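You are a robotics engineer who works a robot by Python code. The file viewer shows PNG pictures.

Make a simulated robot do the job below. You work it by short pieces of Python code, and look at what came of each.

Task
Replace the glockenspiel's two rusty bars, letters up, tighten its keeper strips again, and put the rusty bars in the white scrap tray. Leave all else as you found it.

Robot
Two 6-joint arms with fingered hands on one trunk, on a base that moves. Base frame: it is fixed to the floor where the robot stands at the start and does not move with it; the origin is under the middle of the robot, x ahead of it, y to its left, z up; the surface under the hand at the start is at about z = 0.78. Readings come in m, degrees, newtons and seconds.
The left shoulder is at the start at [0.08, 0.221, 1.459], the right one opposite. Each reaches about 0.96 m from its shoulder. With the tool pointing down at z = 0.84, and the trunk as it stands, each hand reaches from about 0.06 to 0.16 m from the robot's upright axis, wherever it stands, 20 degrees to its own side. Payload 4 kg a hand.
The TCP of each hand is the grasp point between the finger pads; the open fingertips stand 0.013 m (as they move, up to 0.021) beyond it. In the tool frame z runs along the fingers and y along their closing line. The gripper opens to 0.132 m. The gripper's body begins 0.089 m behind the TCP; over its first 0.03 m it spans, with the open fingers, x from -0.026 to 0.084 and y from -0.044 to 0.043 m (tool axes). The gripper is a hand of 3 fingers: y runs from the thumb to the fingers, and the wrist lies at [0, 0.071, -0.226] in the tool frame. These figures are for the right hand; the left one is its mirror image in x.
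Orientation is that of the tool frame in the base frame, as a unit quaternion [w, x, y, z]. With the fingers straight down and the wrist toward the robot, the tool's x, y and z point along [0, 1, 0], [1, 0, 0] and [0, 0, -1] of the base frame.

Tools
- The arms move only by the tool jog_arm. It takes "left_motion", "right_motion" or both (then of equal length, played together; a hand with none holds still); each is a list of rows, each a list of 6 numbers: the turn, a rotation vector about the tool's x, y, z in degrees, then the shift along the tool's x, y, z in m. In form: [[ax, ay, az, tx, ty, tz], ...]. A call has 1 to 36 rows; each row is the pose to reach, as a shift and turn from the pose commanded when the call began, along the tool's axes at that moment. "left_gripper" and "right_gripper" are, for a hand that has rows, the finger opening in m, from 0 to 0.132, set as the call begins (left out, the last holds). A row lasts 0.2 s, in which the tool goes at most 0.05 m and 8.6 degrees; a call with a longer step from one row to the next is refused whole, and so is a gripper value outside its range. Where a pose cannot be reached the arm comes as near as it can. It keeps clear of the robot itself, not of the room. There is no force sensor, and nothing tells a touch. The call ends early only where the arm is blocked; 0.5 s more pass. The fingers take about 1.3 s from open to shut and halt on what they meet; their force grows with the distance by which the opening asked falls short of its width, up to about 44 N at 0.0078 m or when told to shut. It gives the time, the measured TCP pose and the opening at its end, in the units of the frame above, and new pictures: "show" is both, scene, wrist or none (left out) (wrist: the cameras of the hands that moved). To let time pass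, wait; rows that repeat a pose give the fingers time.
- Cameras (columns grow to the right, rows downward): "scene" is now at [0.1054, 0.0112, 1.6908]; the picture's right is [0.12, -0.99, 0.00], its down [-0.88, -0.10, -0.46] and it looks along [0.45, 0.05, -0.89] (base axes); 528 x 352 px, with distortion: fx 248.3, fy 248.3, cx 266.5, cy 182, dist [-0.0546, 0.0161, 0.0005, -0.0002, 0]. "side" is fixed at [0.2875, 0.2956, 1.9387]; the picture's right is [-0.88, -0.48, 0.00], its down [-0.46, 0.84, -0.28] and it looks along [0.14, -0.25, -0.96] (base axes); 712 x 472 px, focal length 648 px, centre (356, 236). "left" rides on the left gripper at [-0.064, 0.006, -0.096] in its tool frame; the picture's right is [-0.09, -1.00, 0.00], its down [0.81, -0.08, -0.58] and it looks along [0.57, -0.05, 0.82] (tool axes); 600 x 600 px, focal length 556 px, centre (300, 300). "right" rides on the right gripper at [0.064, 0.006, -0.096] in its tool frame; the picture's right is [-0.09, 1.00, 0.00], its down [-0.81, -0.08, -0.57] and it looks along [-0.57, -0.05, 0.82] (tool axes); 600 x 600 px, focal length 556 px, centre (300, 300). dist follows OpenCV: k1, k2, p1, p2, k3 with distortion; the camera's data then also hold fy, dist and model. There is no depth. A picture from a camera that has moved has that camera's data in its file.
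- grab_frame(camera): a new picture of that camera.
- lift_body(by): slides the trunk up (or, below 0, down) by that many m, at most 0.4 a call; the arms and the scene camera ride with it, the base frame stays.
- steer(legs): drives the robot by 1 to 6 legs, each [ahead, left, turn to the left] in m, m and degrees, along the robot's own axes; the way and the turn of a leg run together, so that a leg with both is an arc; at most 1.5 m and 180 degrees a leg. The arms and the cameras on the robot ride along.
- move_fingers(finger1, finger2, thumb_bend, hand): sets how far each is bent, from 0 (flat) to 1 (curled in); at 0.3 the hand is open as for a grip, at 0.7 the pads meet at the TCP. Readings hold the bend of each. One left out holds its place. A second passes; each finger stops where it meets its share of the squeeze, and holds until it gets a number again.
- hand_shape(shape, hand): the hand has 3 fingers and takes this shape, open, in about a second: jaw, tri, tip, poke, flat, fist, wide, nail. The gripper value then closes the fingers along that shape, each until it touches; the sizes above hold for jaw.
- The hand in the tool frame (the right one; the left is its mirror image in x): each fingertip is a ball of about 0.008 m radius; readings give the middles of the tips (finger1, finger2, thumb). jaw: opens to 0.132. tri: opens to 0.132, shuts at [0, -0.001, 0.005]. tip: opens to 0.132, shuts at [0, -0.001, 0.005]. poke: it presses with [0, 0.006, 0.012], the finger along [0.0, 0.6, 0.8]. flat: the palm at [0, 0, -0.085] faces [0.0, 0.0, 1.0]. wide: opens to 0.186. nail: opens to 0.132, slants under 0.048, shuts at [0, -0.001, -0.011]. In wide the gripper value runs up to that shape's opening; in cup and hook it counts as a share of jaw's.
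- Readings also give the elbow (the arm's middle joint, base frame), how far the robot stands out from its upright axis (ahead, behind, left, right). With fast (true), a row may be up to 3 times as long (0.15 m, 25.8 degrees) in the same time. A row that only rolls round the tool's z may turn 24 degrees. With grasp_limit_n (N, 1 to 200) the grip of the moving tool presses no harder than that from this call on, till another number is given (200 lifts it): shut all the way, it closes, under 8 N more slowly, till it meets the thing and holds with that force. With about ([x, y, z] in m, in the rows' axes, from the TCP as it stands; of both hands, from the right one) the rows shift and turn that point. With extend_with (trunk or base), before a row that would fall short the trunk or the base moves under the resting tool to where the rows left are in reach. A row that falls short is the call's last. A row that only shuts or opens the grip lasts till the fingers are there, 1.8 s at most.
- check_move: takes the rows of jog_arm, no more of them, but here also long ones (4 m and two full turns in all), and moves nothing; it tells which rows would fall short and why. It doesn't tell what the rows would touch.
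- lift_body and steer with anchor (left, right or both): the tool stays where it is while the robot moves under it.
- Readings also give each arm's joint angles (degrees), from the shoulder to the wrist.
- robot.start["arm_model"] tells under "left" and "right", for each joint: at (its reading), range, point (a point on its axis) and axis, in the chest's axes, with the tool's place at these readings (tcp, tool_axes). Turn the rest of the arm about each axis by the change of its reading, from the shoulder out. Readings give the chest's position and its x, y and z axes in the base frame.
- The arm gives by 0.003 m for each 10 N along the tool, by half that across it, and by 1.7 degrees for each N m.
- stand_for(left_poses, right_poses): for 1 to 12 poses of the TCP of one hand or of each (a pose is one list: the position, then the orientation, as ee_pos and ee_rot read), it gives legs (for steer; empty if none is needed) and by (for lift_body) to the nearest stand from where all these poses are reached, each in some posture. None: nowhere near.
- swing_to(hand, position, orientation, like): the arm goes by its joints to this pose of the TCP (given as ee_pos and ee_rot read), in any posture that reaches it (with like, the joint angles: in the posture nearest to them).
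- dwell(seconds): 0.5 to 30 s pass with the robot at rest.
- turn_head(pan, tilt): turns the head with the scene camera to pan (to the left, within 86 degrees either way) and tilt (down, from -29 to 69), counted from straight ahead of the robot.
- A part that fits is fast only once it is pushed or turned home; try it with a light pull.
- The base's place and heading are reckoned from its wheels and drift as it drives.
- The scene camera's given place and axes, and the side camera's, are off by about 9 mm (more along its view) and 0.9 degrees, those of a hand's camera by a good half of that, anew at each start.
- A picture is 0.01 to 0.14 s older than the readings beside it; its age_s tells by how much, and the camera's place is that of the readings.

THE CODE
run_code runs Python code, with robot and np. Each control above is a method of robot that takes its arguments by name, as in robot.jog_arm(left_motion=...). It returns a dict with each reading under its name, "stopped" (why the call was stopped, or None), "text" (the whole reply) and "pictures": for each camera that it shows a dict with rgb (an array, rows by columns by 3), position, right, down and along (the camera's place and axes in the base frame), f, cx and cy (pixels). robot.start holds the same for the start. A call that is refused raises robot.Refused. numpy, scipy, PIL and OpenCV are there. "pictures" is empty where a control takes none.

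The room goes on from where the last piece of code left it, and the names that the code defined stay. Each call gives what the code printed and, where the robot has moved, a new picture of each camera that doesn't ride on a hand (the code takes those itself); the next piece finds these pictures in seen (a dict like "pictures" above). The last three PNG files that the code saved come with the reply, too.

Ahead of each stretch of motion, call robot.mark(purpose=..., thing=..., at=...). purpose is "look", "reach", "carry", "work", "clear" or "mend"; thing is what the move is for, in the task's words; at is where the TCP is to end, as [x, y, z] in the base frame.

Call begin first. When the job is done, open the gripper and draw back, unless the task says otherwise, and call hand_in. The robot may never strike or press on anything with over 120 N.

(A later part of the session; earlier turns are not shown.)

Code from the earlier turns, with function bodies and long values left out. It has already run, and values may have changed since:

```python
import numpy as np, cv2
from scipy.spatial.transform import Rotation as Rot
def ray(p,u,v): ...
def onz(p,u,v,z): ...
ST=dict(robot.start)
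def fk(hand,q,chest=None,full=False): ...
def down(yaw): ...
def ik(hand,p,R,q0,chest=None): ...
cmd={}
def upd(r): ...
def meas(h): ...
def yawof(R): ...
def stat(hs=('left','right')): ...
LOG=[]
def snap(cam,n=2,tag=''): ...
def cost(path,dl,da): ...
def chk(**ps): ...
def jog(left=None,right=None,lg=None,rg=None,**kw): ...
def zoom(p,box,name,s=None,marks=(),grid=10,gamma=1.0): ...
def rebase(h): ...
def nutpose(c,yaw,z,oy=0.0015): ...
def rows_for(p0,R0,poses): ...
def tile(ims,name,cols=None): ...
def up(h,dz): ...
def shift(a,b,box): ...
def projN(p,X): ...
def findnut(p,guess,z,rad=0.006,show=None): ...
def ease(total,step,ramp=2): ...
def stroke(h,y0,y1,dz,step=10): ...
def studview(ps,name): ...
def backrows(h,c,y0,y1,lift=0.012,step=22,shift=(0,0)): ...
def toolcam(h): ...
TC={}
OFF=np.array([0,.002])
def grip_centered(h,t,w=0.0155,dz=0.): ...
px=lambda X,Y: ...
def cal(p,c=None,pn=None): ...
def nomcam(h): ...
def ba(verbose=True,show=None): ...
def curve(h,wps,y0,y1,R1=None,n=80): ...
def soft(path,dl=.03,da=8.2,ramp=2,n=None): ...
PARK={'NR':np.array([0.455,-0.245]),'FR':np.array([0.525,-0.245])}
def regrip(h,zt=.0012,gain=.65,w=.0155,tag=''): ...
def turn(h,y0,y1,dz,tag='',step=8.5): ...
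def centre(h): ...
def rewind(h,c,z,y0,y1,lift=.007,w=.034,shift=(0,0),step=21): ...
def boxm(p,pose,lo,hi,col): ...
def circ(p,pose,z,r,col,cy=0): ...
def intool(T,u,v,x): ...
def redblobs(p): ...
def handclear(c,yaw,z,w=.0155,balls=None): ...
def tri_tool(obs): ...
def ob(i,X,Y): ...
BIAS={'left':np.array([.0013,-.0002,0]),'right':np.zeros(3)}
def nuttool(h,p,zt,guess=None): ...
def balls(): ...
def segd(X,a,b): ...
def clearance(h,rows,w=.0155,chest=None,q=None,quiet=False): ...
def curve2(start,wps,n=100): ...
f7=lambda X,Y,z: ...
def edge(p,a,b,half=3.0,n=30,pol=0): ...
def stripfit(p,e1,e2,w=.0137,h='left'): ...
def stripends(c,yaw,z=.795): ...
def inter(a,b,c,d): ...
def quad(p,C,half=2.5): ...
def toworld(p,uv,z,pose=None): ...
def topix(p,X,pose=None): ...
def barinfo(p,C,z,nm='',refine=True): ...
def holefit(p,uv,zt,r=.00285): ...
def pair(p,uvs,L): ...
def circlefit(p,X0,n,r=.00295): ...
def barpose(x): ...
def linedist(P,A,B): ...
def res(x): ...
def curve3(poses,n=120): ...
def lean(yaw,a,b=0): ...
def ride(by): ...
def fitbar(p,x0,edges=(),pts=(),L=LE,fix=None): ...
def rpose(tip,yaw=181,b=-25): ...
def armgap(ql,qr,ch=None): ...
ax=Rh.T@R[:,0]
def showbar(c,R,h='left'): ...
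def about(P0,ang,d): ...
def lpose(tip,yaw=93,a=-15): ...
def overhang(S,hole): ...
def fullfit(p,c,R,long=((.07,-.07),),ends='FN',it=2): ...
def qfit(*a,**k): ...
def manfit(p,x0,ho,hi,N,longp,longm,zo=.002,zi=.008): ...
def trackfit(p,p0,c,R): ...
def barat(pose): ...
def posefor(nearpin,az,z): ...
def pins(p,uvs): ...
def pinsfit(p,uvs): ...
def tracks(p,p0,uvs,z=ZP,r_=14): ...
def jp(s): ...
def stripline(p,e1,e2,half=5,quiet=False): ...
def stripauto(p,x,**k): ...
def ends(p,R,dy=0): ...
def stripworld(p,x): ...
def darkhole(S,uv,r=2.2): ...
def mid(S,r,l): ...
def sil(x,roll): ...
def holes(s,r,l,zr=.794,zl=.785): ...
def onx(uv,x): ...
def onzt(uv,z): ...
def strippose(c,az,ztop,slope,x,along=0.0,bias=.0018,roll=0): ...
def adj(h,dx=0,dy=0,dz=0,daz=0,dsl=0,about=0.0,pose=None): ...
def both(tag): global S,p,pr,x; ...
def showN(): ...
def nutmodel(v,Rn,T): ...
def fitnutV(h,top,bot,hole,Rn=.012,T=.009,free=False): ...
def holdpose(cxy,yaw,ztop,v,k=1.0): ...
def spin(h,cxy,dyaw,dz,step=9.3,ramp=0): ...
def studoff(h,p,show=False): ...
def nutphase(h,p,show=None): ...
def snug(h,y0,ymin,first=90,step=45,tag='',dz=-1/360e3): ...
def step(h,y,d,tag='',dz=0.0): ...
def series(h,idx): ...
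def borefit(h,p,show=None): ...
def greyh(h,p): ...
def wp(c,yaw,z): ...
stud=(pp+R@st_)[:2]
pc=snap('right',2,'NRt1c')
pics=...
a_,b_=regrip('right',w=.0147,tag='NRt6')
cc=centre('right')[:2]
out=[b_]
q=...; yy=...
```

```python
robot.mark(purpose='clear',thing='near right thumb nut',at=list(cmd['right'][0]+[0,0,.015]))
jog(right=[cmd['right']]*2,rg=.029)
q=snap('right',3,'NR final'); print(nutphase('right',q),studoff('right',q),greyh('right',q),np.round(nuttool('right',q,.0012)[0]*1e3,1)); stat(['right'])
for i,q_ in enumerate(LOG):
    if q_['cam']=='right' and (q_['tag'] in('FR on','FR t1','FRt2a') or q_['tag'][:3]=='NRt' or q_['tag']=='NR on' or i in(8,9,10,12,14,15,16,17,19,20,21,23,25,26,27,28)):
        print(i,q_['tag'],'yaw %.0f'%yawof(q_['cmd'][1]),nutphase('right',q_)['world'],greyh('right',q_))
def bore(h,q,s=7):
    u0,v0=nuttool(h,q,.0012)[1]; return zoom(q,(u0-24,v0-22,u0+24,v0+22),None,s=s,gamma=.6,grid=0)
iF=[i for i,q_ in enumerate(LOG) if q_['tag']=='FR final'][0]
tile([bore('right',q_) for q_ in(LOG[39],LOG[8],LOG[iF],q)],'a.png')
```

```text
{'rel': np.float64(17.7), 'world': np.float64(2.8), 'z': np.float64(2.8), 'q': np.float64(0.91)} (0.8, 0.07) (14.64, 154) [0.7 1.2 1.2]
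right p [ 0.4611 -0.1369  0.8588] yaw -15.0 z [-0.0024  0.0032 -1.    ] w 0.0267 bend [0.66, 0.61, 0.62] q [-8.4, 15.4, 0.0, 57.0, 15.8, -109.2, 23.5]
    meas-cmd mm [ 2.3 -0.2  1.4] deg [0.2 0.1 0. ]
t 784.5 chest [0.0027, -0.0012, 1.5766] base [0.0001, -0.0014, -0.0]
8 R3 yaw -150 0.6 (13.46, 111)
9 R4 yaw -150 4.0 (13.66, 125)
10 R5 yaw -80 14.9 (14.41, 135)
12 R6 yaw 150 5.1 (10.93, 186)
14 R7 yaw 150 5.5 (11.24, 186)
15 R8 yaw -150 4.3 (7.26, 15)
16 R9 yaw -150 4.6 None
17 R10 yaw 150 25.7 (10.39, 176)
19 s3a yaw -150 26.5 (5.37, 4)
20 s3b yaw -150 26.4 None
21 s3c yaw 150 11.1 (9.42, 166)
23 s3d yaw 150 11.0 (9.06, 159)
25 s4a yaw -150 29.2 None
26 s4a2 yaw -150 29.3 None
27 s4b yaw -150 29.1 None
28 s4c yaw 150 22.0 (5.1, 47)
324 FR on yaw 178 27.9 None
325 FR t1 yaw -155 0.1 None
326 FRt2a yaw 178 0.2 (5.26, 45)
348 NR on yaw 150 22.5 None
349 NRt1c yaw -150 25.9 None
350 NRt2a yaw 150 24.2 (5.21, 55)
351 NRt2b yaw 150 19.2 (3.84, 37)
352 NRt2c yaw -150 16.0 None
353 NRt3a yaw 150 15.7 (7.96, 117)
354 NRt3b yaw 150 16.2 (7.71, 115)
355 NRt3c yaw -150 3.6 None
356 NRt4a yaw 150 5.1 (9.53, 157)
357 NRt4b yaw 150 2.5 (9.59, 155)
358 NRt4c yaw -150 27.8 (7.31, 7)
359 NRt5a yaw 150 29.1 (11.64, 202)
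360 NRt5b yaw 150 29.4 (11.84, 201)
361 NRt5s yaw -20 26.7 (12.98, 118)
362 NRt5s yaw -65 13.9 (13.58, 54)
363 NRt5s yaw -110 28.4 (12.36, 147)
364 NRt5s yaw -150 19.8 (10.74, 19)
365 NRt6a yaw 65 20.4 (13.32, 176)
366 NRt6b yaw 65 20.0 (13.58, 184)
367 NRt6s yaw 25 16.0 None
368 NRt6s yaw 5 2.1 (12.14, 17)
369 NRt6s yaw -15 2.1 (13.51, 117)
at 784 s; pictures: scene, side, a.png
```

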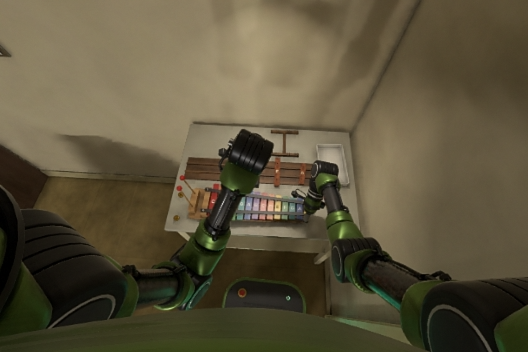

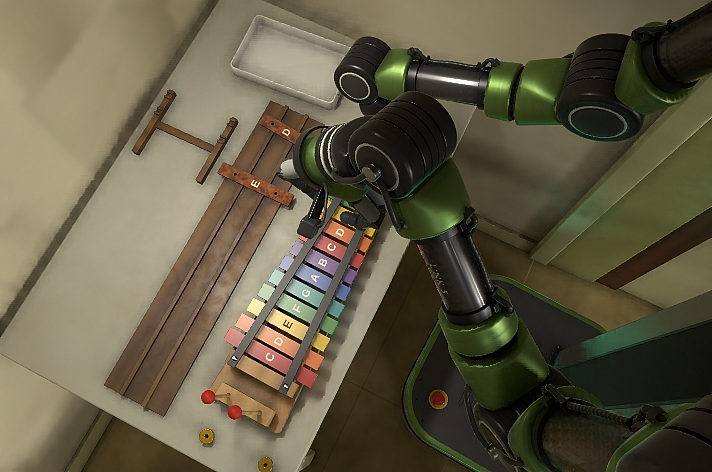

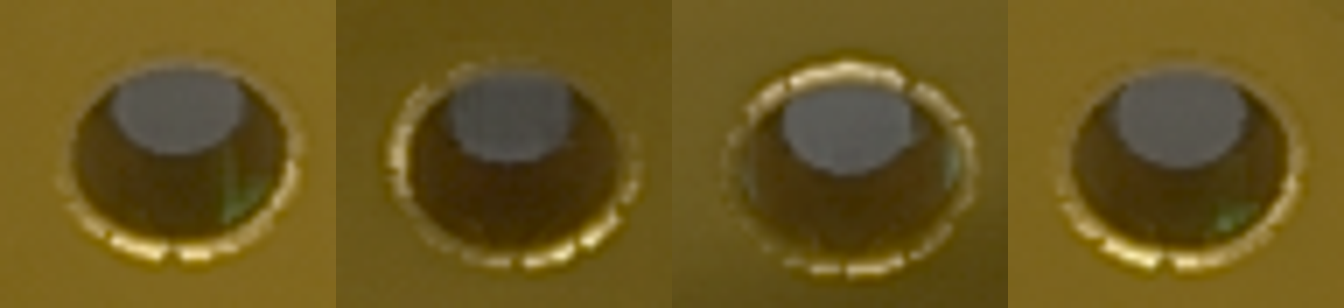

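```python
robot.mark(purpose='clear',thing='near right thumb nut',at=list(cmd['right'][0]+[0,0,.07]))
jog(right=[up('right',d) for d in(.004,.014,.032,.052,.065,.07)])
ql=np.array(ST['left_joint angles']); cFLp=np.array(PARK['FL'])
A=nutpose([.575,.455],165,1.03,OFF[1]); qA,e=ik('left',*A,[32,15,0,52,41,-45,109]); print(np.round(qA),e)
def jpath(h,q0,q1,P0,P1,n=80):
    F=[fk(h,q0+(q1-q0)*s_) for s_ in np.linspace(0,1,n)]
    d0,d1=P0[0]-F[0][0],P1[0]-F[-1][0]; r0,r1=Rot.from_matrix(P0[1]@F[0][1].T).as_rotvec(),Rot.from_matrix(P1[1]@F[-1][1].T).as_rotvec()
    return [(f[0]+d0*(1-s_)+d1*s_,Rot.from_rotvec(r0*(1-s_)+r1*s_).as_matrix()@f[1]) for f,s_ in zip(F,np.linspace(0,1,n))]
pth=jpath('left',ql,qA,cmd['left'],A)
for pp,R in pth[::8]+[pth[-1]]: print(np.round(pp,3),round(yawof(R)),np.round(R[:,2],2))
p2_=curve2(wp([.575,.455],165,1.03),[wp([.572,.452],165,.95),wp([.555,.44],165,.88),wp(cFLp+[.008,.001],165,.835),wp(cFLp,165,.814)])
qs=clearance('left',soft(p2_,dl=.02),w=.034,q=qA)
qs=clearance('left',pth[::4],w=.08,q=ql,quiet=True)
```

```text
time: 786.4
left_ee_pos: [0.4434, 0.0779, 1.1764]
left_ee_rot: [-0.015, 0.734, -0.679, -0.013]
left_grip_width: 0.0248
left_shape: nail
left_bend: [0.68, 0.68, 0.48]
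left_fingertips: [[-0.0125, 0.0195, -0.0113], [0.0112, 0.0193, -0.011], [0.0, -0.0217, -0.0121]]
left_joint angles: [-28.5, 1.9, 0.0, 130.1, -22.3, -96.8, -157.7]
left_elbow: [0.1258, 0.1968, 1.2009]
right_ee_pos: [0.4618, -0.1362, 0.8902]
right_ee_rot: [-0.002, 0.793, 0.609, 0.0]
right_grip_width: 0.0283
right_shape: jaw
right_bend: [0.61, 0.61, 0.61]
right_fingertips: [[0.0118, 0.0222, 0.0046], [-0.0118, 0.0229, 0.0062], [0.0006, -0.0231, 0.0049]]
right_joint angles: [-8.5, 13.3, 0.0, 65.5, 16.6, -115.4, 25.5]
right_elbow: [0.2055, -0.2029, 1.2197]
right hand out of reach, approached as far as the arm can: row 4 (row 4: joint 5 at its end (1 is at the shoulder); short by 0.02 m and 0.0 degrees)
right joints allow a turn about the tool's z of: [140.0, 0.0]
trunk travel left (down, up): [-0.829, 0.011]
robot x, y, heading: [0.0001, -0.0014, -0.0]
stands out: [0.587, 0.29, 0.318, 0.303]
chest position: [0.0024, -0.0012, 1.5766]
chest axes: [[1.0, 0.0, -0.002], [0.0, 1.0, 0.0001], [0.002, -0.0001, 1.0]]
head pan, tilt: [6.6, 62.7]
[ 31.  19.   0.  81.  29. -72. 132.] 8.639960855834576e-14
[0.445 0.077 1.179] -176 [-0.    0.04 -1.  ]
[0.484 0.048 1.168] -152 [ 0.06 -0.32 -0.95]
[0.541 0.039 1.174] -129 [ 0.26 -0.56 -0.79]
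[0.605 0.062 1.187] -106 [ 0.53 -0.62 -0.58]
[0.664 0.12  1.196] -77 [ 0.79 -0.46 -0.4 ]
[0.701 0.204 1.191] -17 [ 0.94 -0.14 -0.32]
[0.709 0.298 1.169] 56 [ 0.9   0.22 -0.37]
[0.687 0.38  1.131] 90 [ 0.7   0.47 -0.54]
[0.646 0.434 1.087] 115 [ 0.4   0.52 -0.76]
[0.603 0.456 1.049] 140 [ 0.12  0.32 -0.94]
[0.577 0.454 1.03 ] 165 [-0.  0. -1.]
0 [0.577 0.454 1.023] 165 fing 78 [ 31  19   0  80  29 -71 132] 0.0
1 [0.577 0.454 1.01 ] 165 fing 76 [ 31  19   0  78  30 -69 130] 0.0
2 [0.576 0.454 0.991] 165 fing 75 [ 31  19   0  74  30 -66 129] 0.0
3 [0.575 0.453 0.971] 165 fing 74 [ 31  19   0  71  31 -63 127] 0.0
4 [0.574 0.452 0.952] 165 fing 73 [ 30  19   0  67  32 -60 125] 0.0
5 [0.572 0.45  0.932] 165 body2 69 [ 30  19   0  64  33 -57 123] 0.0
6 [0.568 0.446 0.913] 165 block 58 [ 30  19   0  61  34 -55 121] 0.0
7 [0.562 0.443 0.895] 165 block 48 [ 30  19   0  58  35 -52 119] 0.0
8 [0.556 0.439 0.877] 165 block 40 [ 30  19   0  55  37 -50 116] 0.0
9 [0.544 0.435 0.862] 165 block 29 [ 31  18   0  54  38 -48 114] 0.0
10 [0.53  0.431 0.848] 165 block 21 [ 31  16   0  53  40 -47 112] 0.0
11 [0.519 0.429 0.832] 165 block 23 [ 32  16   0  51  41 -45 109] 0.0
12 [0.514 0.429 0.82 ] 165 block 21 [ 32  16   0  48  43 -43 106] 0.0
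13 [0.512 0.428 0.814] 165 block 21 [ 32  17   0  46  45 -42 105] 0.0
worst mm 20.6 ('block', 10) ik err 0.0
worst mm 95.7 ('fing', 19) ik err 0.0
at 786 s; pictures: scene, side
```

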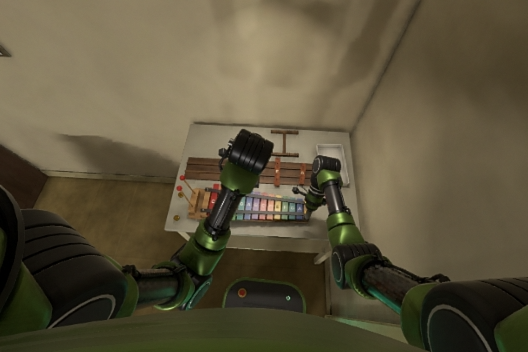

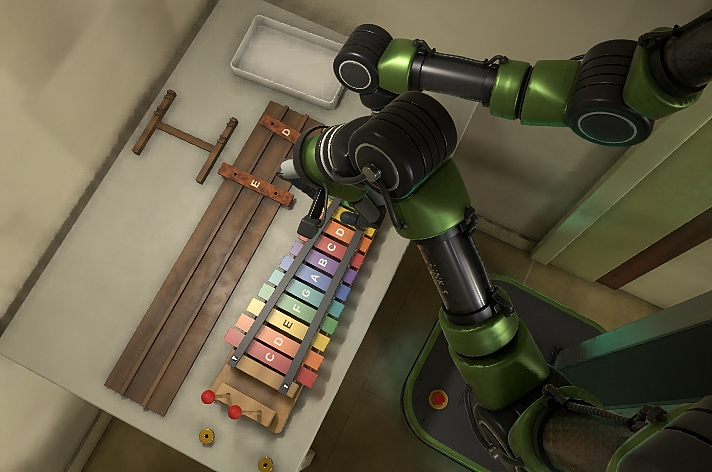

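```python
cmd['right']=(meas('right')[0]-[.001,0,0],down(-15))
robot.mark(purpose='reach',thing='far left thumb nut',at=[.5124,.4284,.7948])
upd(robot.hand_shape(shape='jaw',hand='left'))
full=pth+p2_[1:]
c_=cost(full,.04,8.4)
rows=soft(pth+p2_[1:60],dl=.04,da=8.3,ramp=1); n1=len(rows)
rows+=soft(p2_[59:],dl=.016,da=8,ramp=1); print(n1,len(rows))
k=min(36,n1-3)
r=chk(left=rows[:k])
jog(left=rows[:k],lg=.034,grasp_limit_n=25); stat(['left'])
assert np.linalg.norm(meas('left')[0]-cmd['left'][0])<.008
r=chk(left=rows[k:]); assert 'every row' in r['text']
jog(left=rows[k:]); stat(['left'])
pa=snap('left',2,'FL over'); t,uv,sc_=nuttool('left',pa,meas('left')[0][2]-.7932); print(t,uv,sc_,balls())
zoom(pa,(150,100,450,400),'a.png',gamma=.7,marks=[uv],grid=20)
```

```text
47 54
every row is in reach
left fingertips at the last pose, as now bent (base frame): [[0.603, 0.509, 1.093], [0.583, 0.501, 1.082], [0.669, 0.389, 1.049]]
left p [0.6282 0.4463 1.072 ] yaw 123.7 z [ 0.2932  0.4796 -0.827 ] w 0.0335 bend [0.6, 0.6, 0.6] q [21.5, 15.0, 0.0, 90.6, 20.9, -76.0, 87.5]
    meas-cmd mm [-2.2  1.2  0.1] deg [ 0.3 -0.2  0.1]
t 795.5 chest [0.0032, 0.0003, 1.576] base [0.0001, -0.0014, -0.0]
every row is in reach
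left fingertips at the last pose, as now bent (base frame): [[0.491, 0.449, 0.81], [0.486, 0.426, 0.809], [0.537, 0.424, 0.811]]
left p [0.5122 0.4322 0.8143] yaw 164.9 z [ 0.0023  0.0068 -1.    ] w 0.0335 bend [0.6, 0.6, 0.6] q [32.2, 14.9, 0.0, 49.7, 43.2, -43.3, 105.7]
    meas-cmd mm [-0.3  3.8  0.3] deg [ 0.4 -0.1 -0.1]
t 799.6 chest [0.0031, 0.0007, 1.576] base [0.0001, -0.0014, -0.0]
[0.0021 0.0023 0.0211] [282.4861 255.8803] 0.9630821959321727 [(207.8, 396.6), (234.4, 411.6)]
at 800 s; pictures: scene, side, a.png
```

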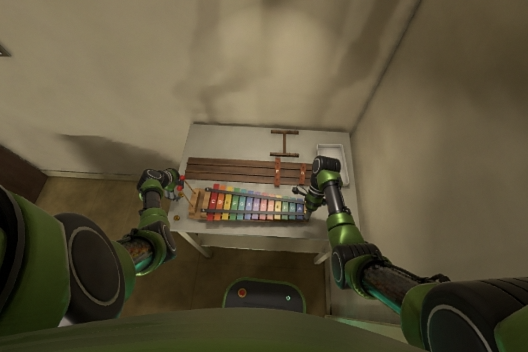

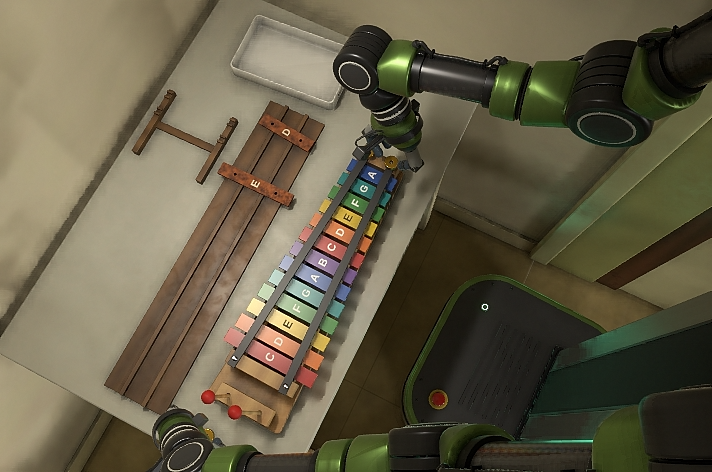

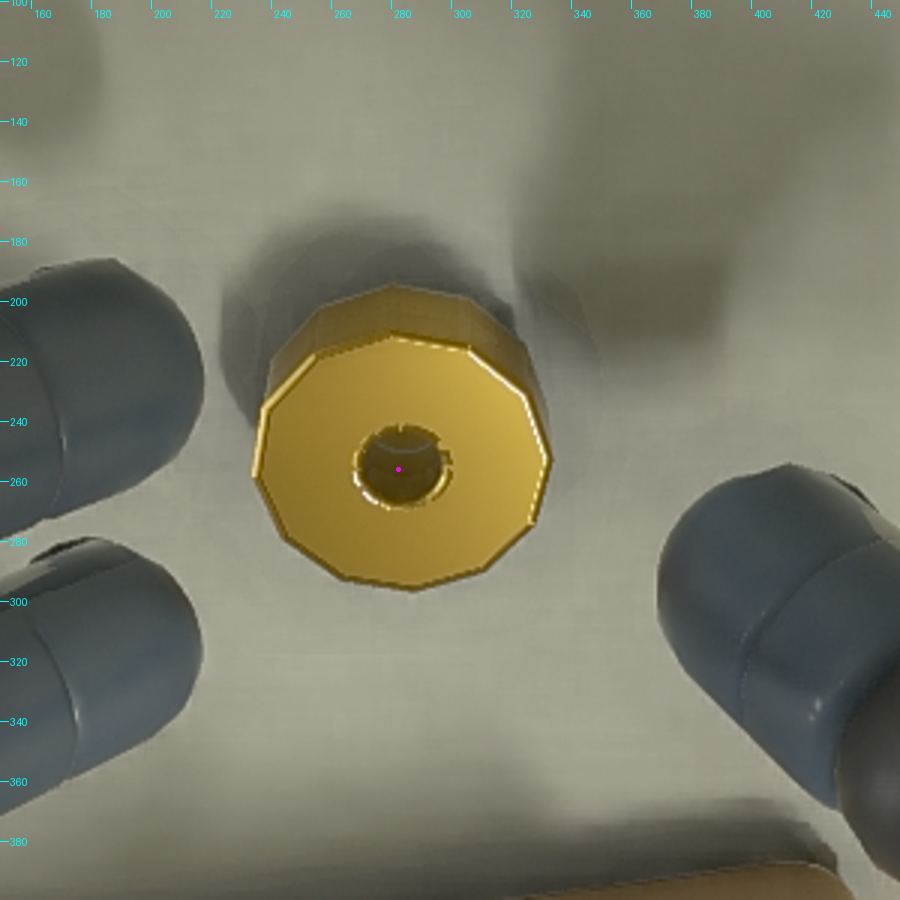

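```python
pp,R=cmd['left']; c0=(pp+R@[.0012,t[1],0])[:2]
jog(left=[nutpose(c0,165,z,OFF[1]) for z in(.81,.804,.799,.796,.7948)])
pa,pb=regrip('left',zt=.0015,gain=.8,w=.0155,tag='FLpick'); print(np.round(pb['tips']*1e3,1).tolist())
assert .016<ST['left_grip_width']<.022
cFL=np.array([.5263,.2945]); P0=centre('left')
path=curve2(wp(P0[:2],165,P0[2]),[wp(P0[:2]+[.001,0],165,.812),wp([.522,.429],165,.842),wp([.565,.42],165,.875),wp([.592,.355],166,.892),wp([.565,.29],167,.892),wp(cFL+[.008,-.001],168,.886),wp(cFL,168,.881)])
rows=soft(path,dl=.022,da=8.3,ramp=2); print(len(rows))
qs=clearance('left',rows,w=.02,quiet=True)
r=chk(left=rows)
```

```text
FLpick seen [0.7 2.7] -> held [0.1 1.8] w 0.0193 centre [0.5093 0.4275 0.7948]
[[-12.2, 13.9, 3.9], [12.2, 15.7, 4.0], [0.0, -16.2, 1.9]]
16
worst mm 8.4 ('cam', 15) ik err 0.0
every row is in reach
left fingertips at the last pose, as now bent (base frame): [[0.516, 0.311, 0.877], [0.51, 0.288, 0.877], [0.543, 0.293, 0.879]]
at 803 s; pictures: scene, side
```

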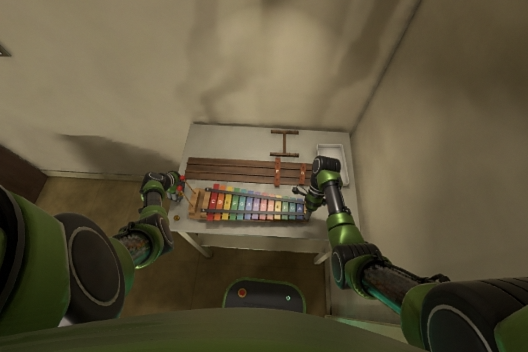

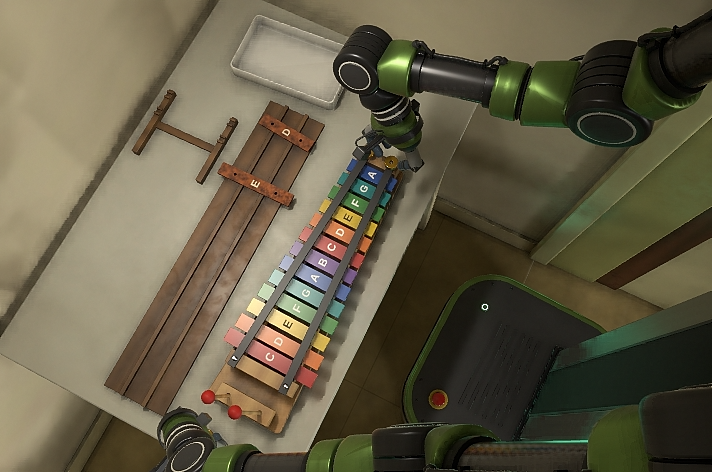

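```python
for y_ in(163,-46):
    clearance('left',[nutpose(cFL,y_,z,OFF[1]) for z in(.858,.866,.881)],w=.029,quiet=True,q=qs[-1] if y_>0 else np.array([10,10,0,70,20,-100,-40.]))
YA,YB=163,-46
path=curve2(wp(P0[:2],165,P0[2]),[wp(P0[:2]+[.001,0],165,.812),wp([.522,.429],165,.842),wp([.565,.42],165,.875),wp([.592,.355],164,.892),wp([.565,.29],163,.892),wp(cFL+[.008,-.001],YA,.886),wp(cFL,YA,.881)])
rows=soft(path,dl=.022,da=8.3,ramp=2); qs=clearance('left',rows,w=.02,quiet=True)
robot.mark(purpose='carry',thing='far left thumb nut',at=[.5282,.294,.861])
jog(left=rows)
pa=snap('left',3,'FL hover'); stat(['left']); print(np.round(pa['tips']*1e3,1).tolist()); print(nuttool('left',pa,.0012),balls())
zoom(pa,(200,170,370,350),'a.png',gamma=.7,grid=10)
```

```text
worst mm 13.4 ('cam', 0) ik err 0.0
worst mm 9.3 ('thumb', 0) ik err 0.0
worst mm 13.4 ('cam', 15) ik err 0.0
left p [0.5253 0.2945 0.8811] yaw 162.8 z [ 0.0004  0.0028 -1.    ] w 0.0175 bend [0.67, 0.66, 0.64] q [14.1, 2.9, 0.0, 77.3, 26.7, -47.7, 136.2]
    meas-cmd mm [-2.9  0.6  0.1] deg [ 0.2 -0.  -0.2]
t 806.7 chest [0.0029, -0.0001, 1.576] base [0.0001, -0.0014, -0.0]
[[-12.2, 13.9, 3.9], [12.2, 14.0, 5.9], [-0.3, -15.9, 3.4]]
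(array([-0.0006,  0.0011,  0.0012]), array([286.888 , 292.6192]), np.float64(0.9649692787877453)) []
at 807 s; pictures: scene, side, a.png
```

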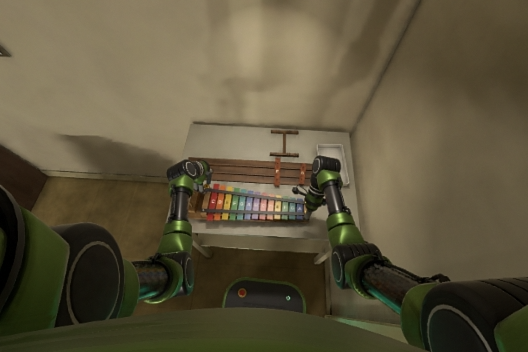

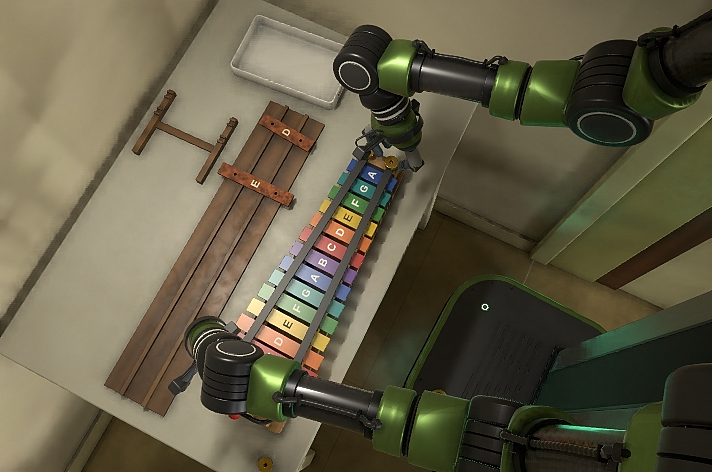

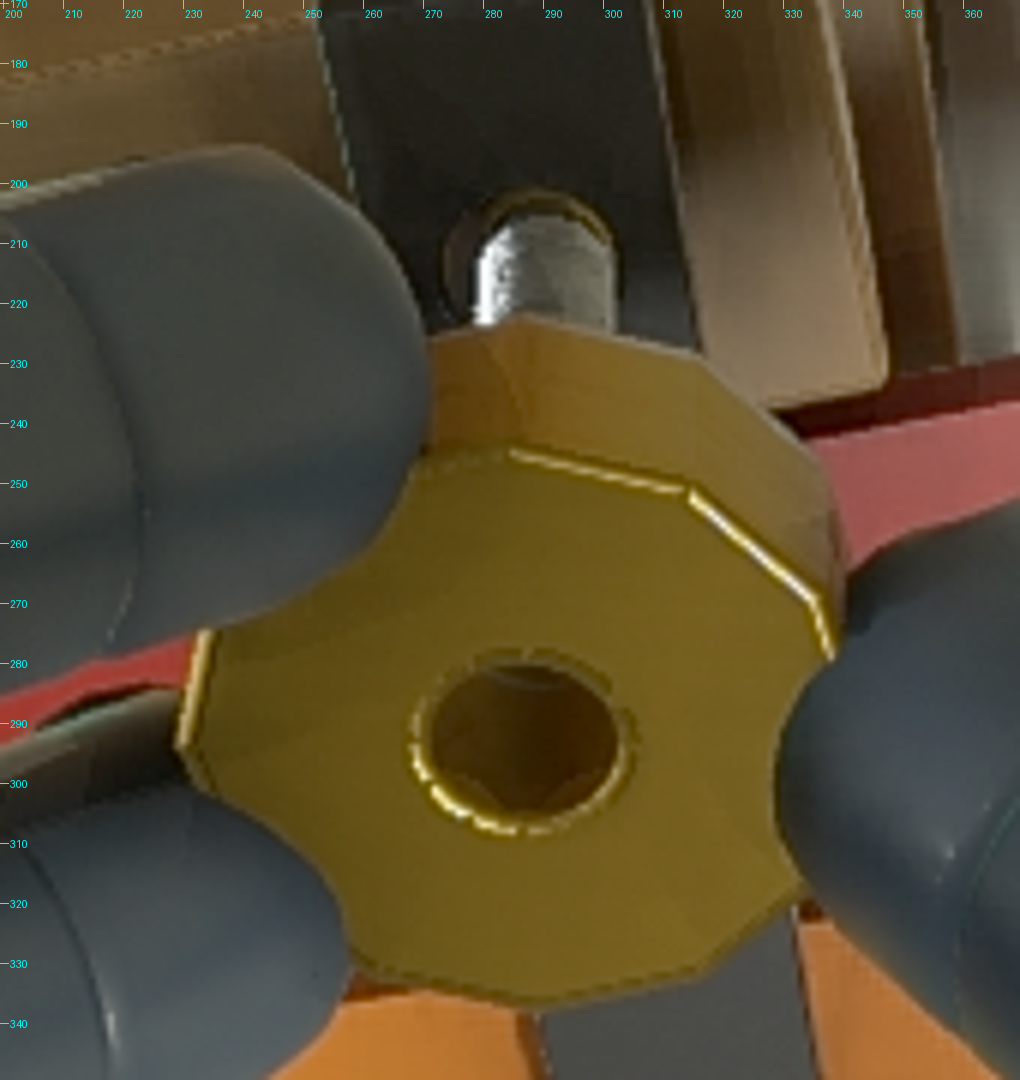

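```python
top=[(284.5,243.3),(315,249.8),(336.5,268.7),(228.3,294.3),(289,338.3),(316.7,332)]; bot=[(286,221.5),(315.7,228.5),(336.3,246.5)]
v=fitnutV('left',top,bot,(286.7,292.8),Rn=.0125,T=.0094)
zt=meas('left')[0][2]-.8445
st_=onz(TC['left'],290.6,215.3,zt); hl=onz(TC['left'],288,213.7,zt); print('stud',np.round(st_*1e3,1),'hole',np.round(hl*1e3,1))
pp,R=cmd['left']; stud=(pp+R@st_)[:2]; print(stud, holdpose(stud,YA,.86,v)[0]-pp)
```

```text
nut top [0.94 0.96 0.84] tilt [ 1.7 -1.3] T 9.4 rms 0.54
stud [-0.1  0.6 36.6] hole [-0.5  1.3 36.6]
[0.5277 0.2942] [ 0.0007  0.0009 -0.0202]
at 807 s; pictures: none, as the robot has not moved
```

```python
vv=v.copy(); vv[3:5]*=.5
jog(left=[holdpose(stud,YA,z,vv) for z in(.876,.872,.869,.866,.8635,.8615,.8602)])
pb=snap('left',2,'FL on'); stat(['left']); zon=meas('left')[0][2]; print(nutphase('left',pb))
assert zon<.8645
pp,R=cmd['left']; ax=(pp+R@(v[:3]-BIAS['left']))[:2]; print(ax)
robot.mark(purpose='work',thing='far left thumb nut',at=[float(ax[0]),float(ax[1]),.8577])
jog(left=spin('left',ax,YB-YA,-.0005,step=8.4))
pc=snap('left',2,'FLt1c'); stat(['left']); print(nutphase('left',pc),greyh('left',pc),studoff('left',pc),balls())
tile([zoom(q,(200,170,370,350),None,s=4,gamma=.7,grid=20) for q in(pb,pc)],'a.png')
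```

```text
left p [0.5281 0.2968 0.8655] yaw 162.8 z [-0.0084  0.0013 -1.    ] w 0.0199 bend [0.68, 0.67, 0.64] q [14.3, 4.8, 0.0, 72.3, 27.8, -45.5, 134.5]
    meas-cmd mm [-0.8  2.   4.5] deg [ 0.5 -0.5 -0.2]
t 808.8 chest [0.0019, -0.0013, 1.5773] base [0.0001, -0.0014, -0.0]
{'rel': np.float64(7.3), 'world': np.float64(20.1), 'z': np.float64(-0.7), 'q': np.float64(1.08)}
Traceback (most recent call last):
  File "code240", line 4, in <module>
    assert zon<.8645
           ^^^^^^^^^
AssertionError
at 809 s; pictures: scene, side
```

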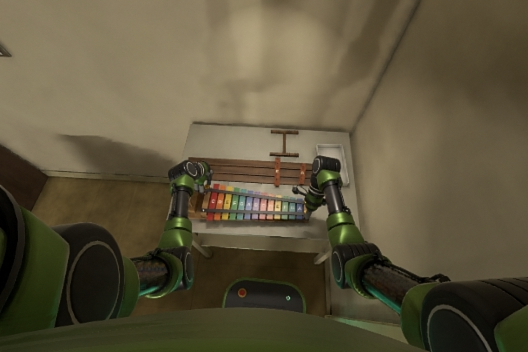

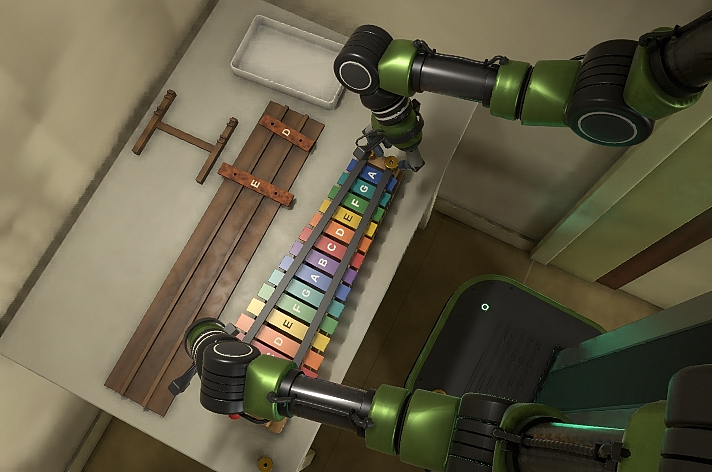

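```python
tile([zoom(q,(170,120,420,400),None,s=3,gamma=.6,grid=20) for q in(pa,pb)],'a.png')
print(np.round(pb['tips']*1e3,1).tolist(),nuttool('left',pb,.0012))
pm,Rm=pa['tcp']; studM=pm+Rm@st_; pm2,Rm2=pb['tcp']; print('stud in tool now',np.round(Rm2.T@(np.r_[studM[:2],.855]-pm2)*1e3,1))
zoom(pb,(200,170,370,350),'b.png',gamma=.7,grid=10)
```

```text
[[-12.0, 12.9, 3.3], [12.1, 14.0, 4.0], [0.5, -16.3, 1.8]] (array([0.0011, 0.001 , 0.0012]), array([286.6635, 299.4672]), np.float64(0.9523532394675707))
stud in tool now [ 2.8  2.5 10.5]
at 809 s; pictures: a.png, b.png
```

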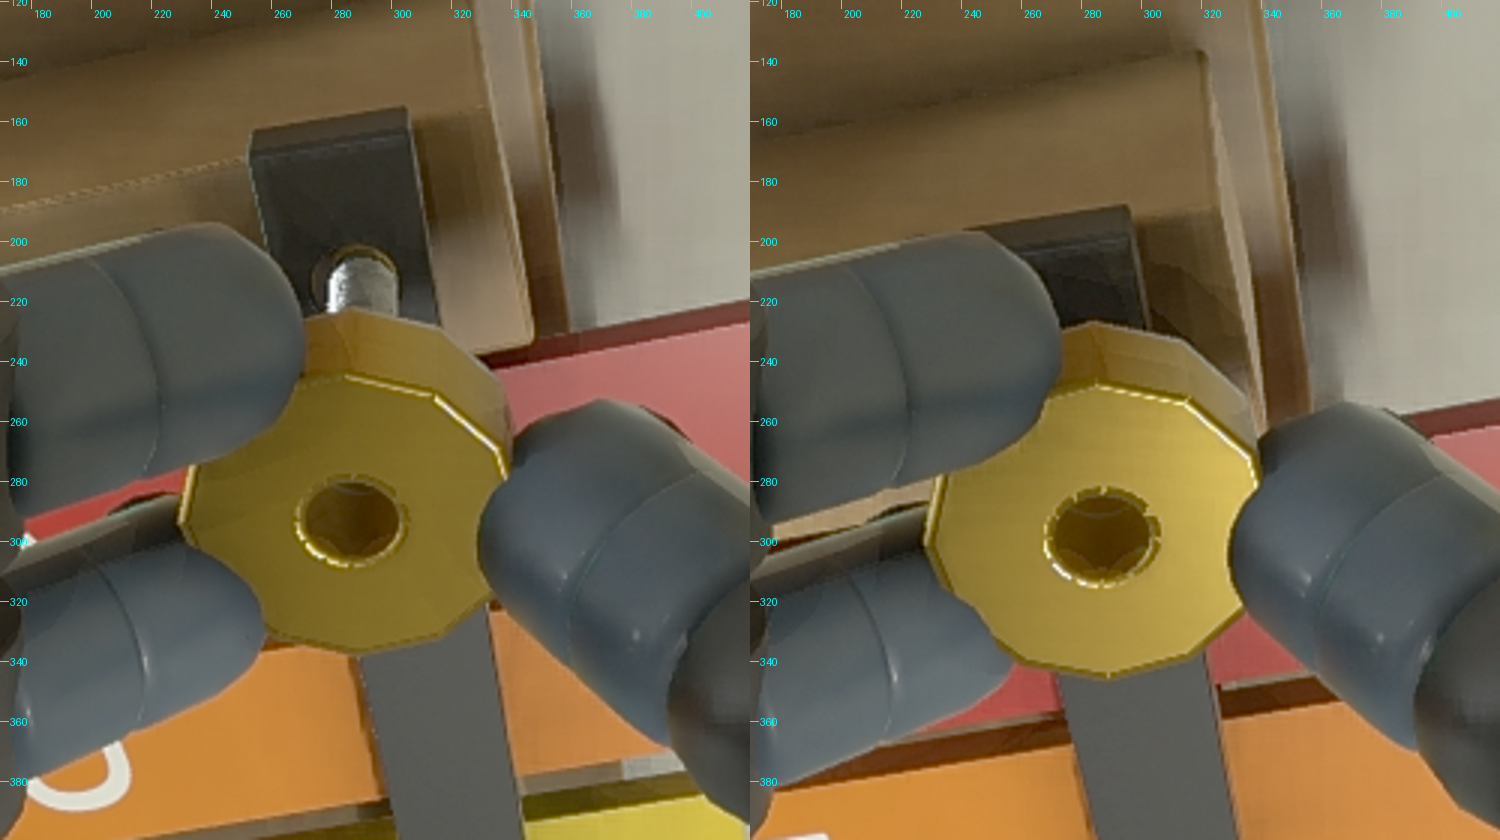

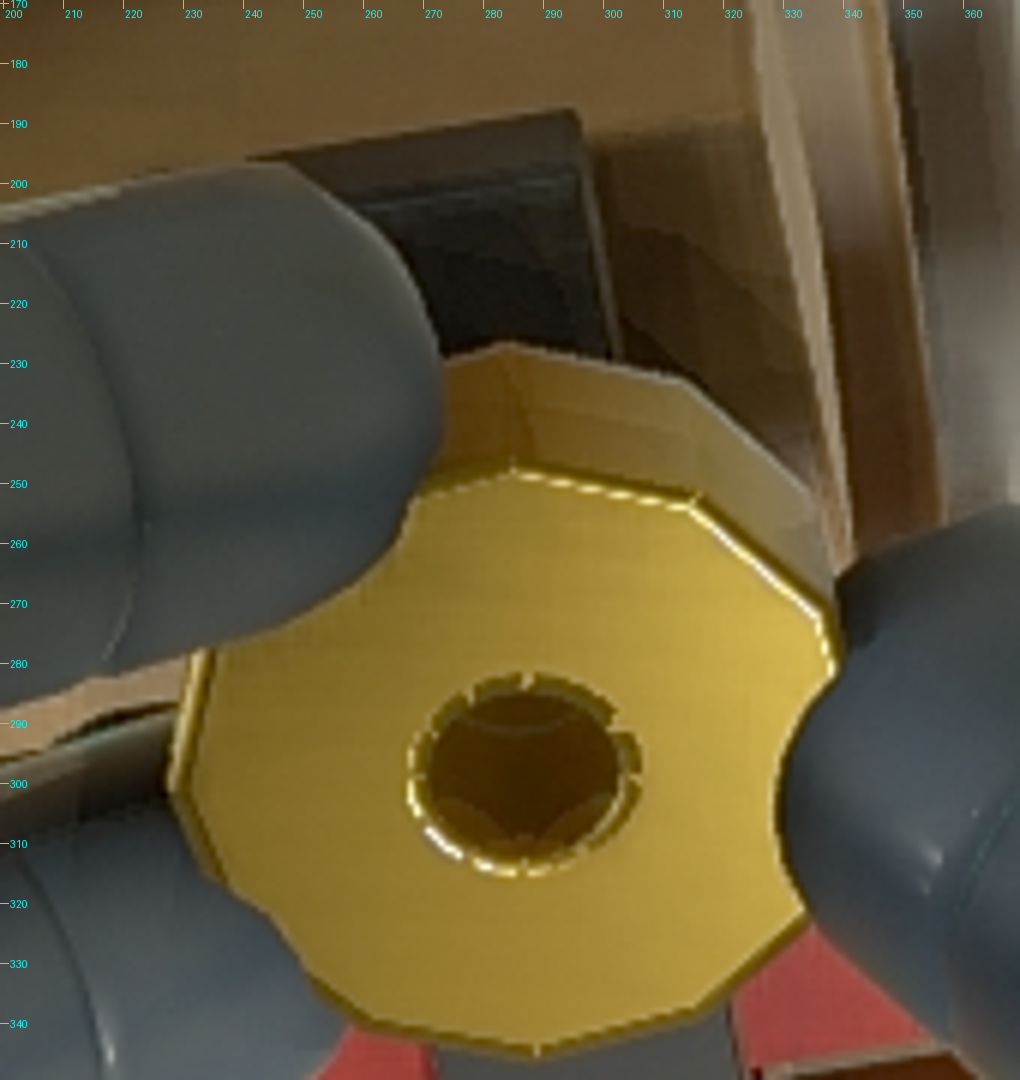

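```python
c=TC['left']
def onworld(p,uv,z):
    pm,Rm=p['tcp']; o,d=ray(c,*uv); o=pm+Rm@o; d=Rm@d; return o+d*(z-o[2])/d[2]
ka,kb=onworld(pa,(305.5,165),.8445),onworld(pb,(295.7,197.7),.8445); print(ka,kb,(kb-ka)*1e3)
sM=studM+(kb-ka); sT=Rm2.T@(np.r_[sM[:2],.855]-pm2); print('stud tip in tool',np.round(sT*1e3,1))
top=[(285,246.3),(316,251.5),(338,270.5),(227.5,301),(260.5,340.5),(289,346),(316,339)]; bot=[(284,226),(314,232.3),(335,251.5)]
v2=fitnutV('left',top,bot,(287,298.3),Rn=.0125,T=.0094)
axn=Rot.from_rotvec([v2[3],v2[4],0]).as_matrix()[:,2]; print('hub',np.round((v2[:3]+axn*.013)*1e3,1))
```

```text
[0.5313 0.3078 0.8445] [0.5312 0.3088 0.8445] [-0.0879  0.9997  0.    ]
stud tip in tool [ 1.9  2.9 10.5]
nut top [ 0.62  0.87 -1.46] tilt [-1.4  2.9] T 9.4 rms 0.47
hub [ 1.3  1.2 11.5]
at 809 s; pictures: none, as the robot has not moved
```

```python
robot.mark(purpose='mend',thing='far left thumb nut',at=[.527,.294,.861])
pp,R=cmd['left']; sh=R@[.001,.0016,0]; sh[2]=0; Rl=down(YA)
rows=[(np.r_[pp[:2],.8645],R),(np.r_[pp[:2]+sh[:2]*.4,.8665],Rl),(np.r_[pp[:2]+sh[:2],.8665],Rl),(np.r_[pp[:2]+sh[:2],.8655],Rl),(np.r_[pp[:2]+sh[:2],.8635],Rl)]
jog(left=rows)
pb2=snap('left',2,'FL on2'); stat(['left']); print(nutphase('left',pb2),np.round(pb2['tips']*1e3,1).tolist())
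zoom(pb2,(200,170,370,350),'b.png',gamma=.7,grid=10)
```

```text
left p [0.5262 0.2972 0.864 ] yaw 162.8 z [-0.0028  0.0004 -1.    ] w 0.0195 bend [0.68, 0.67, 0.64] q [14.3, 4.0, 0.0, 72.9, 28.3, -44.9, 134.0]
    meas-cmd mm [-0.9  2.9  0.5] deg [ 0.   0.2 -0.2]
t 810.4 chest [0.0033, -0.0001, 1.5759] base [0.0001, -0.0014, -0.0]
{'rel': np.float64(6.7), 'world': np.float64(19.5), 'z': np.float64(0.0), 'q': np.float64(0.93)} [[-12.0, 12.9, 3.3], [12.1, 14.0, 4.0], [0.5, -16.3, 1.8]]
at 810 s; pictures: scene, side, b.png
```

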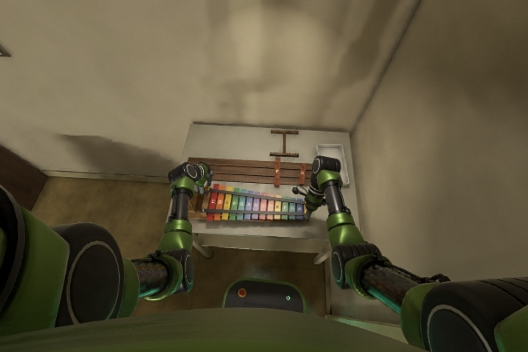

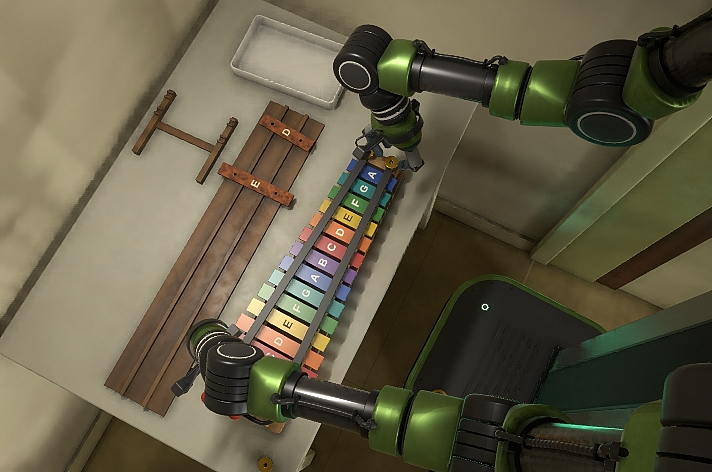

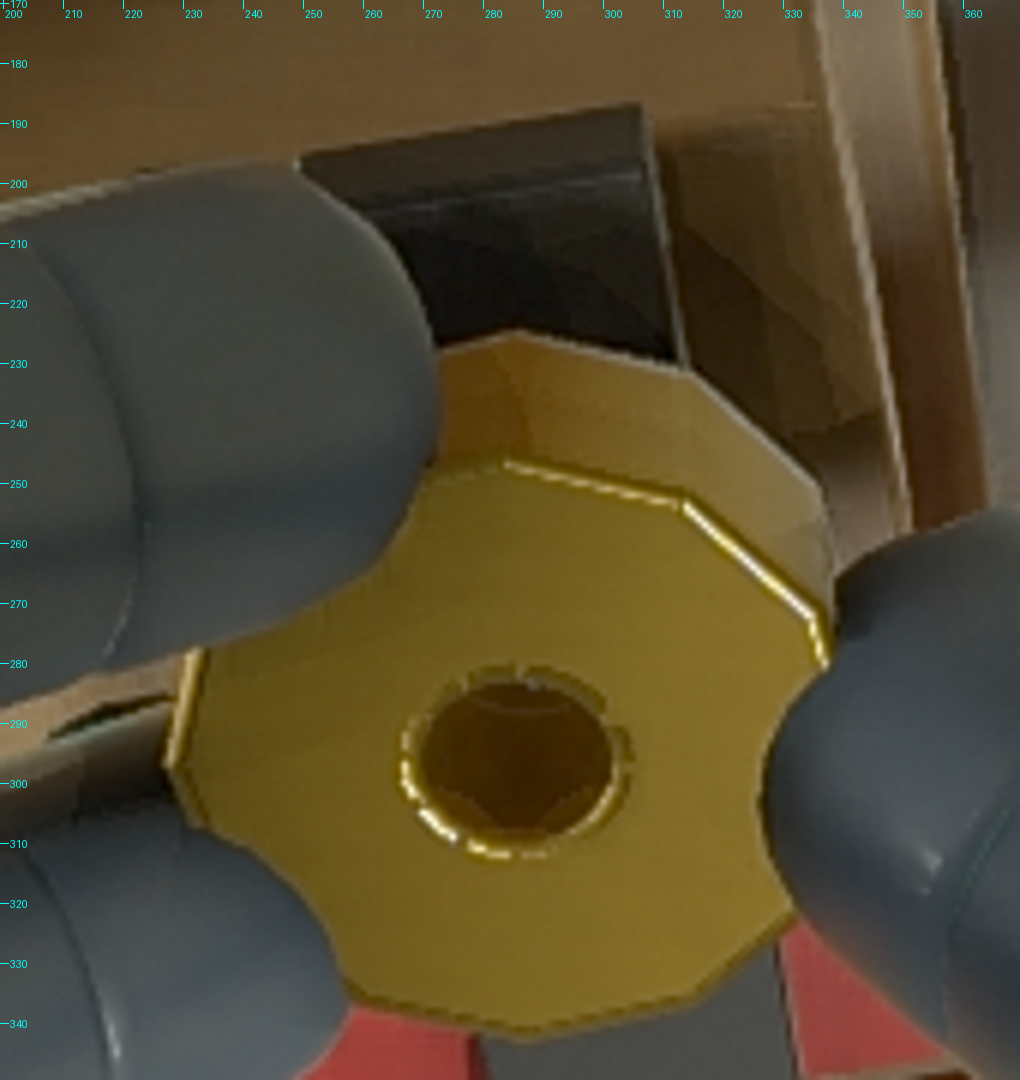

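```python
pp,R=cmd['left']; ax=np.array([.5261,.295]); print(pp+R@[-.0008,.0015,0])
robot.mark(purpose='work',thing='far left thumb nut',at=[float(ax[0]),float(ax[1]),.8577])
jog(left=[(np.r_[pp[:2]+[.0001,-.0003],z],R) for z in(.862,.8603)])
print(meas('left')[0]); assert meas('left')[0][2]<.8635
jog(left=spin('left',ax,YB-YA,-.0005,step=8.4))
pc=snap('left',2,'FLt1c'); stat(['left']); print(nutphase('left',pc),greyh('left',pc),studoff('left',pc),balls())
tile([zoom(q,(200,170,370,350),None,s=4,gamma=.7,grid=20) for q in(pb2,pc)],'a.png')
```

```text
[0.5259 0.2955 0.8635]
[0.5259 0.2961 0.8615]
left p [0.5238 0.2967 0.8601] yaw -46.1 z [-0.0037 -0.0015 -1.    ] w 0.0195 bend [0.68, 0.67, 0.64] q [3.0, 24.4, 0.0, 43.6, -29.1, -96.0, -44.8]
    meas-cmd mm [-1.8  0.3  0.3] deg [-0.1  0.2 -0.1]
t 816.5 chest [0.0035, -0.0009, 1.5756] base [0.0001, -0.0014, -0.0]
{'rel': np.float64(8.5), 'world': np.float64(22.5), 'z': np.float64(-1.5), 'q': np.float64(1.1)} None (-12.8, 0.037) [(207.8, 396.6), (234.3, 411.6)]
at 816 s; pictures: scene, side, a.png
```

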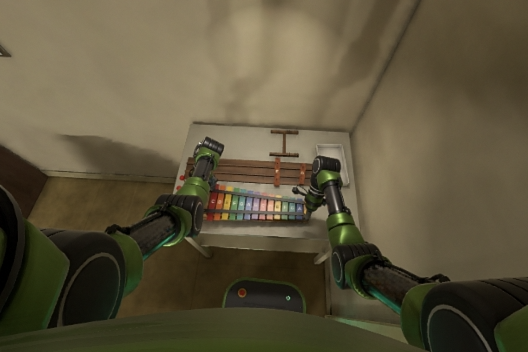

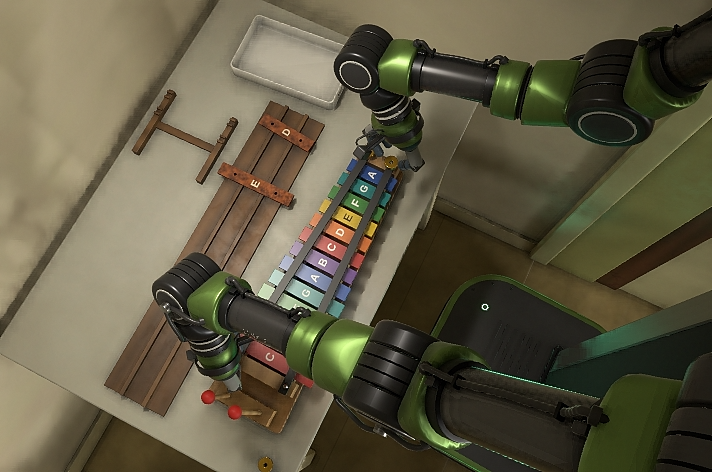

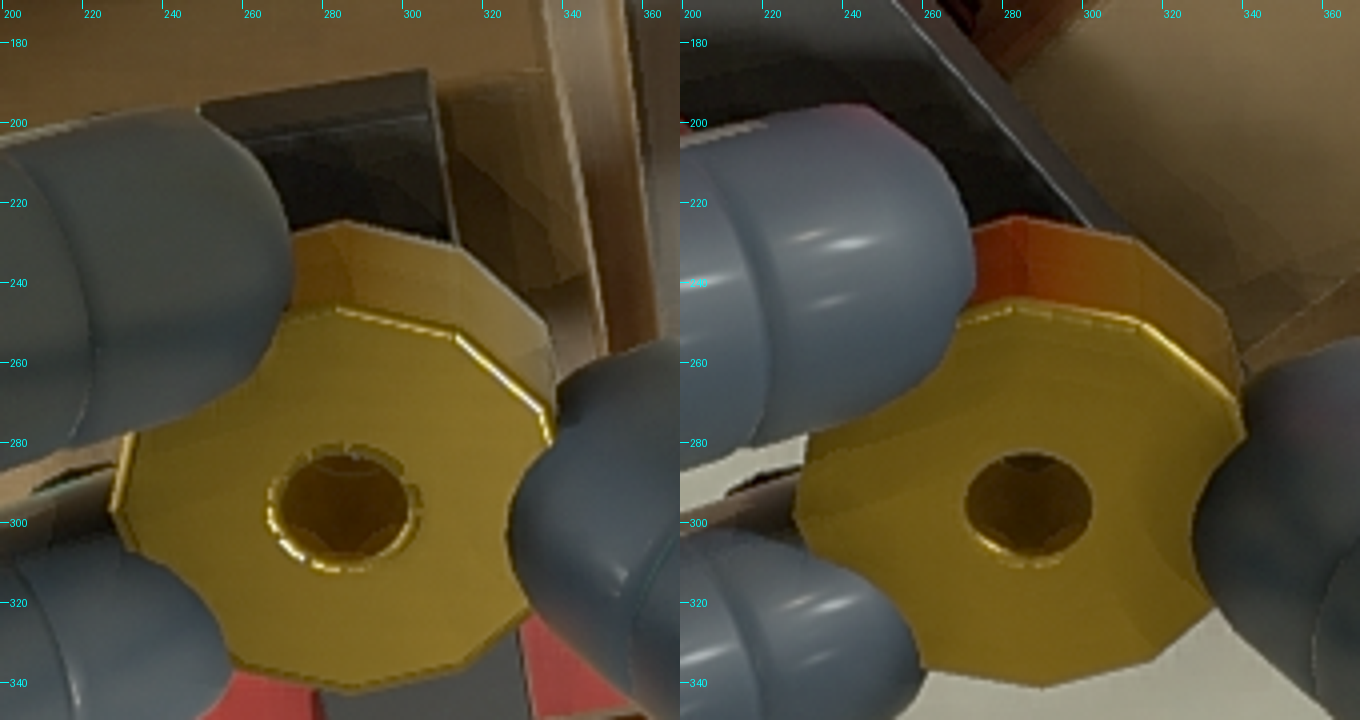

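```python
cc=np.array([.5263,.2946])
g_=nutpose(cc,YA,.8605,OFF[1]); clearance('left',backrows('left',g_[0],YB,YA,.002,17,np.array([.0008,-.0018])),w=.029,quiet=True)
tot=207; pics=[]
def lstroke(name,k,z,YA,YB,lift,sh,stp,w=.0155):
    global cc,tot
    rewind('left',cc,z,YB,YA,lift=lift,w=.029,shift=sh,step=stp)
    a_,b_=regrip('left',w=w,tag='%st%d'%(name,k)); cc=centre('left')[:2]
    c_=turn('left',YA,YB,(YB-YA)/360e3,tag='%st%d'%(name,k),step=8.5)
    pa_,pb_,pc_=[nutphase('left',q)['world'] for q in(a_,b_,c_)]
    d=YA-YB; moved=d-((d-(pb_-pc_)+8)%30-8); tot+=moved+((pa_-pb_+15)%30-15)
    print('   phases',pa_,pb_,pc_,'moved %.0f total %.0f'%(moved,tot),greyh('left',a_),greyh('left',b_),greyh('left',c_),balls()); pics.extend([b_,c_])
    return np.linalg.norm(nuttool('left',c_,.0012)[0][:2]-OFF)<.0032
for k,z in((2,.8608),(3,.8602),(4,.8597)):
    if not lstroke('FL',k,z,YA,YB,.002,(.0008,-.0018),17): break
tile([zoom(q,(200,190,370,360),None,s=3,gamma=.7,grid=0) for q in pics],'a.png',3)
```

```text
worst mm 3.5 ('fing', 13) ik err 0.0
FLt2 seen [1.7 1.5] -> held [1. 2.] w 0.0201 centre [0.5263 0.2934 0.8608]
FLt2 turned -209 held [0.8 1. ] tips y [ 14.   14.2 -15.3] t 828.1
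   phases 4.0 7.8 15.6 moved 202 total 405 (2.76, 10) None None [(207.9, 396.6), (234.3, 411.6)]
FLt3 seen [0.8 2. ] -> held [0.6 1.8] w 0.0187 centre [0.5261 0.2929 0.8602]
FLt3 turned -209 held [0.3 1.2] tips y [ 13.7  14.9 -17. ] t 839.8
   phases 16.6 14.1 13.4 moved 211 total 619 (4.58, 20) (5.29, 28) None [(207.9, 396.6), (234.4, 411.6)]
FLt4 seen [0.2 2.4] -> held [1.2 2.6] w 0.0198 centre [0.5259 0.2929 0.8597]
FLt4 turned -209 held [-0.   1.7] tips y [ 14.7  13.4 -16.1] t 851.7
   phases 13.6 13.7 1.5 moved 192 total 811 (7.16, 72) (6.95, 68) None [(207.8, 396.6), (234.3, 411.6)]
at 852 s; pictures: scene, side, a.png
```

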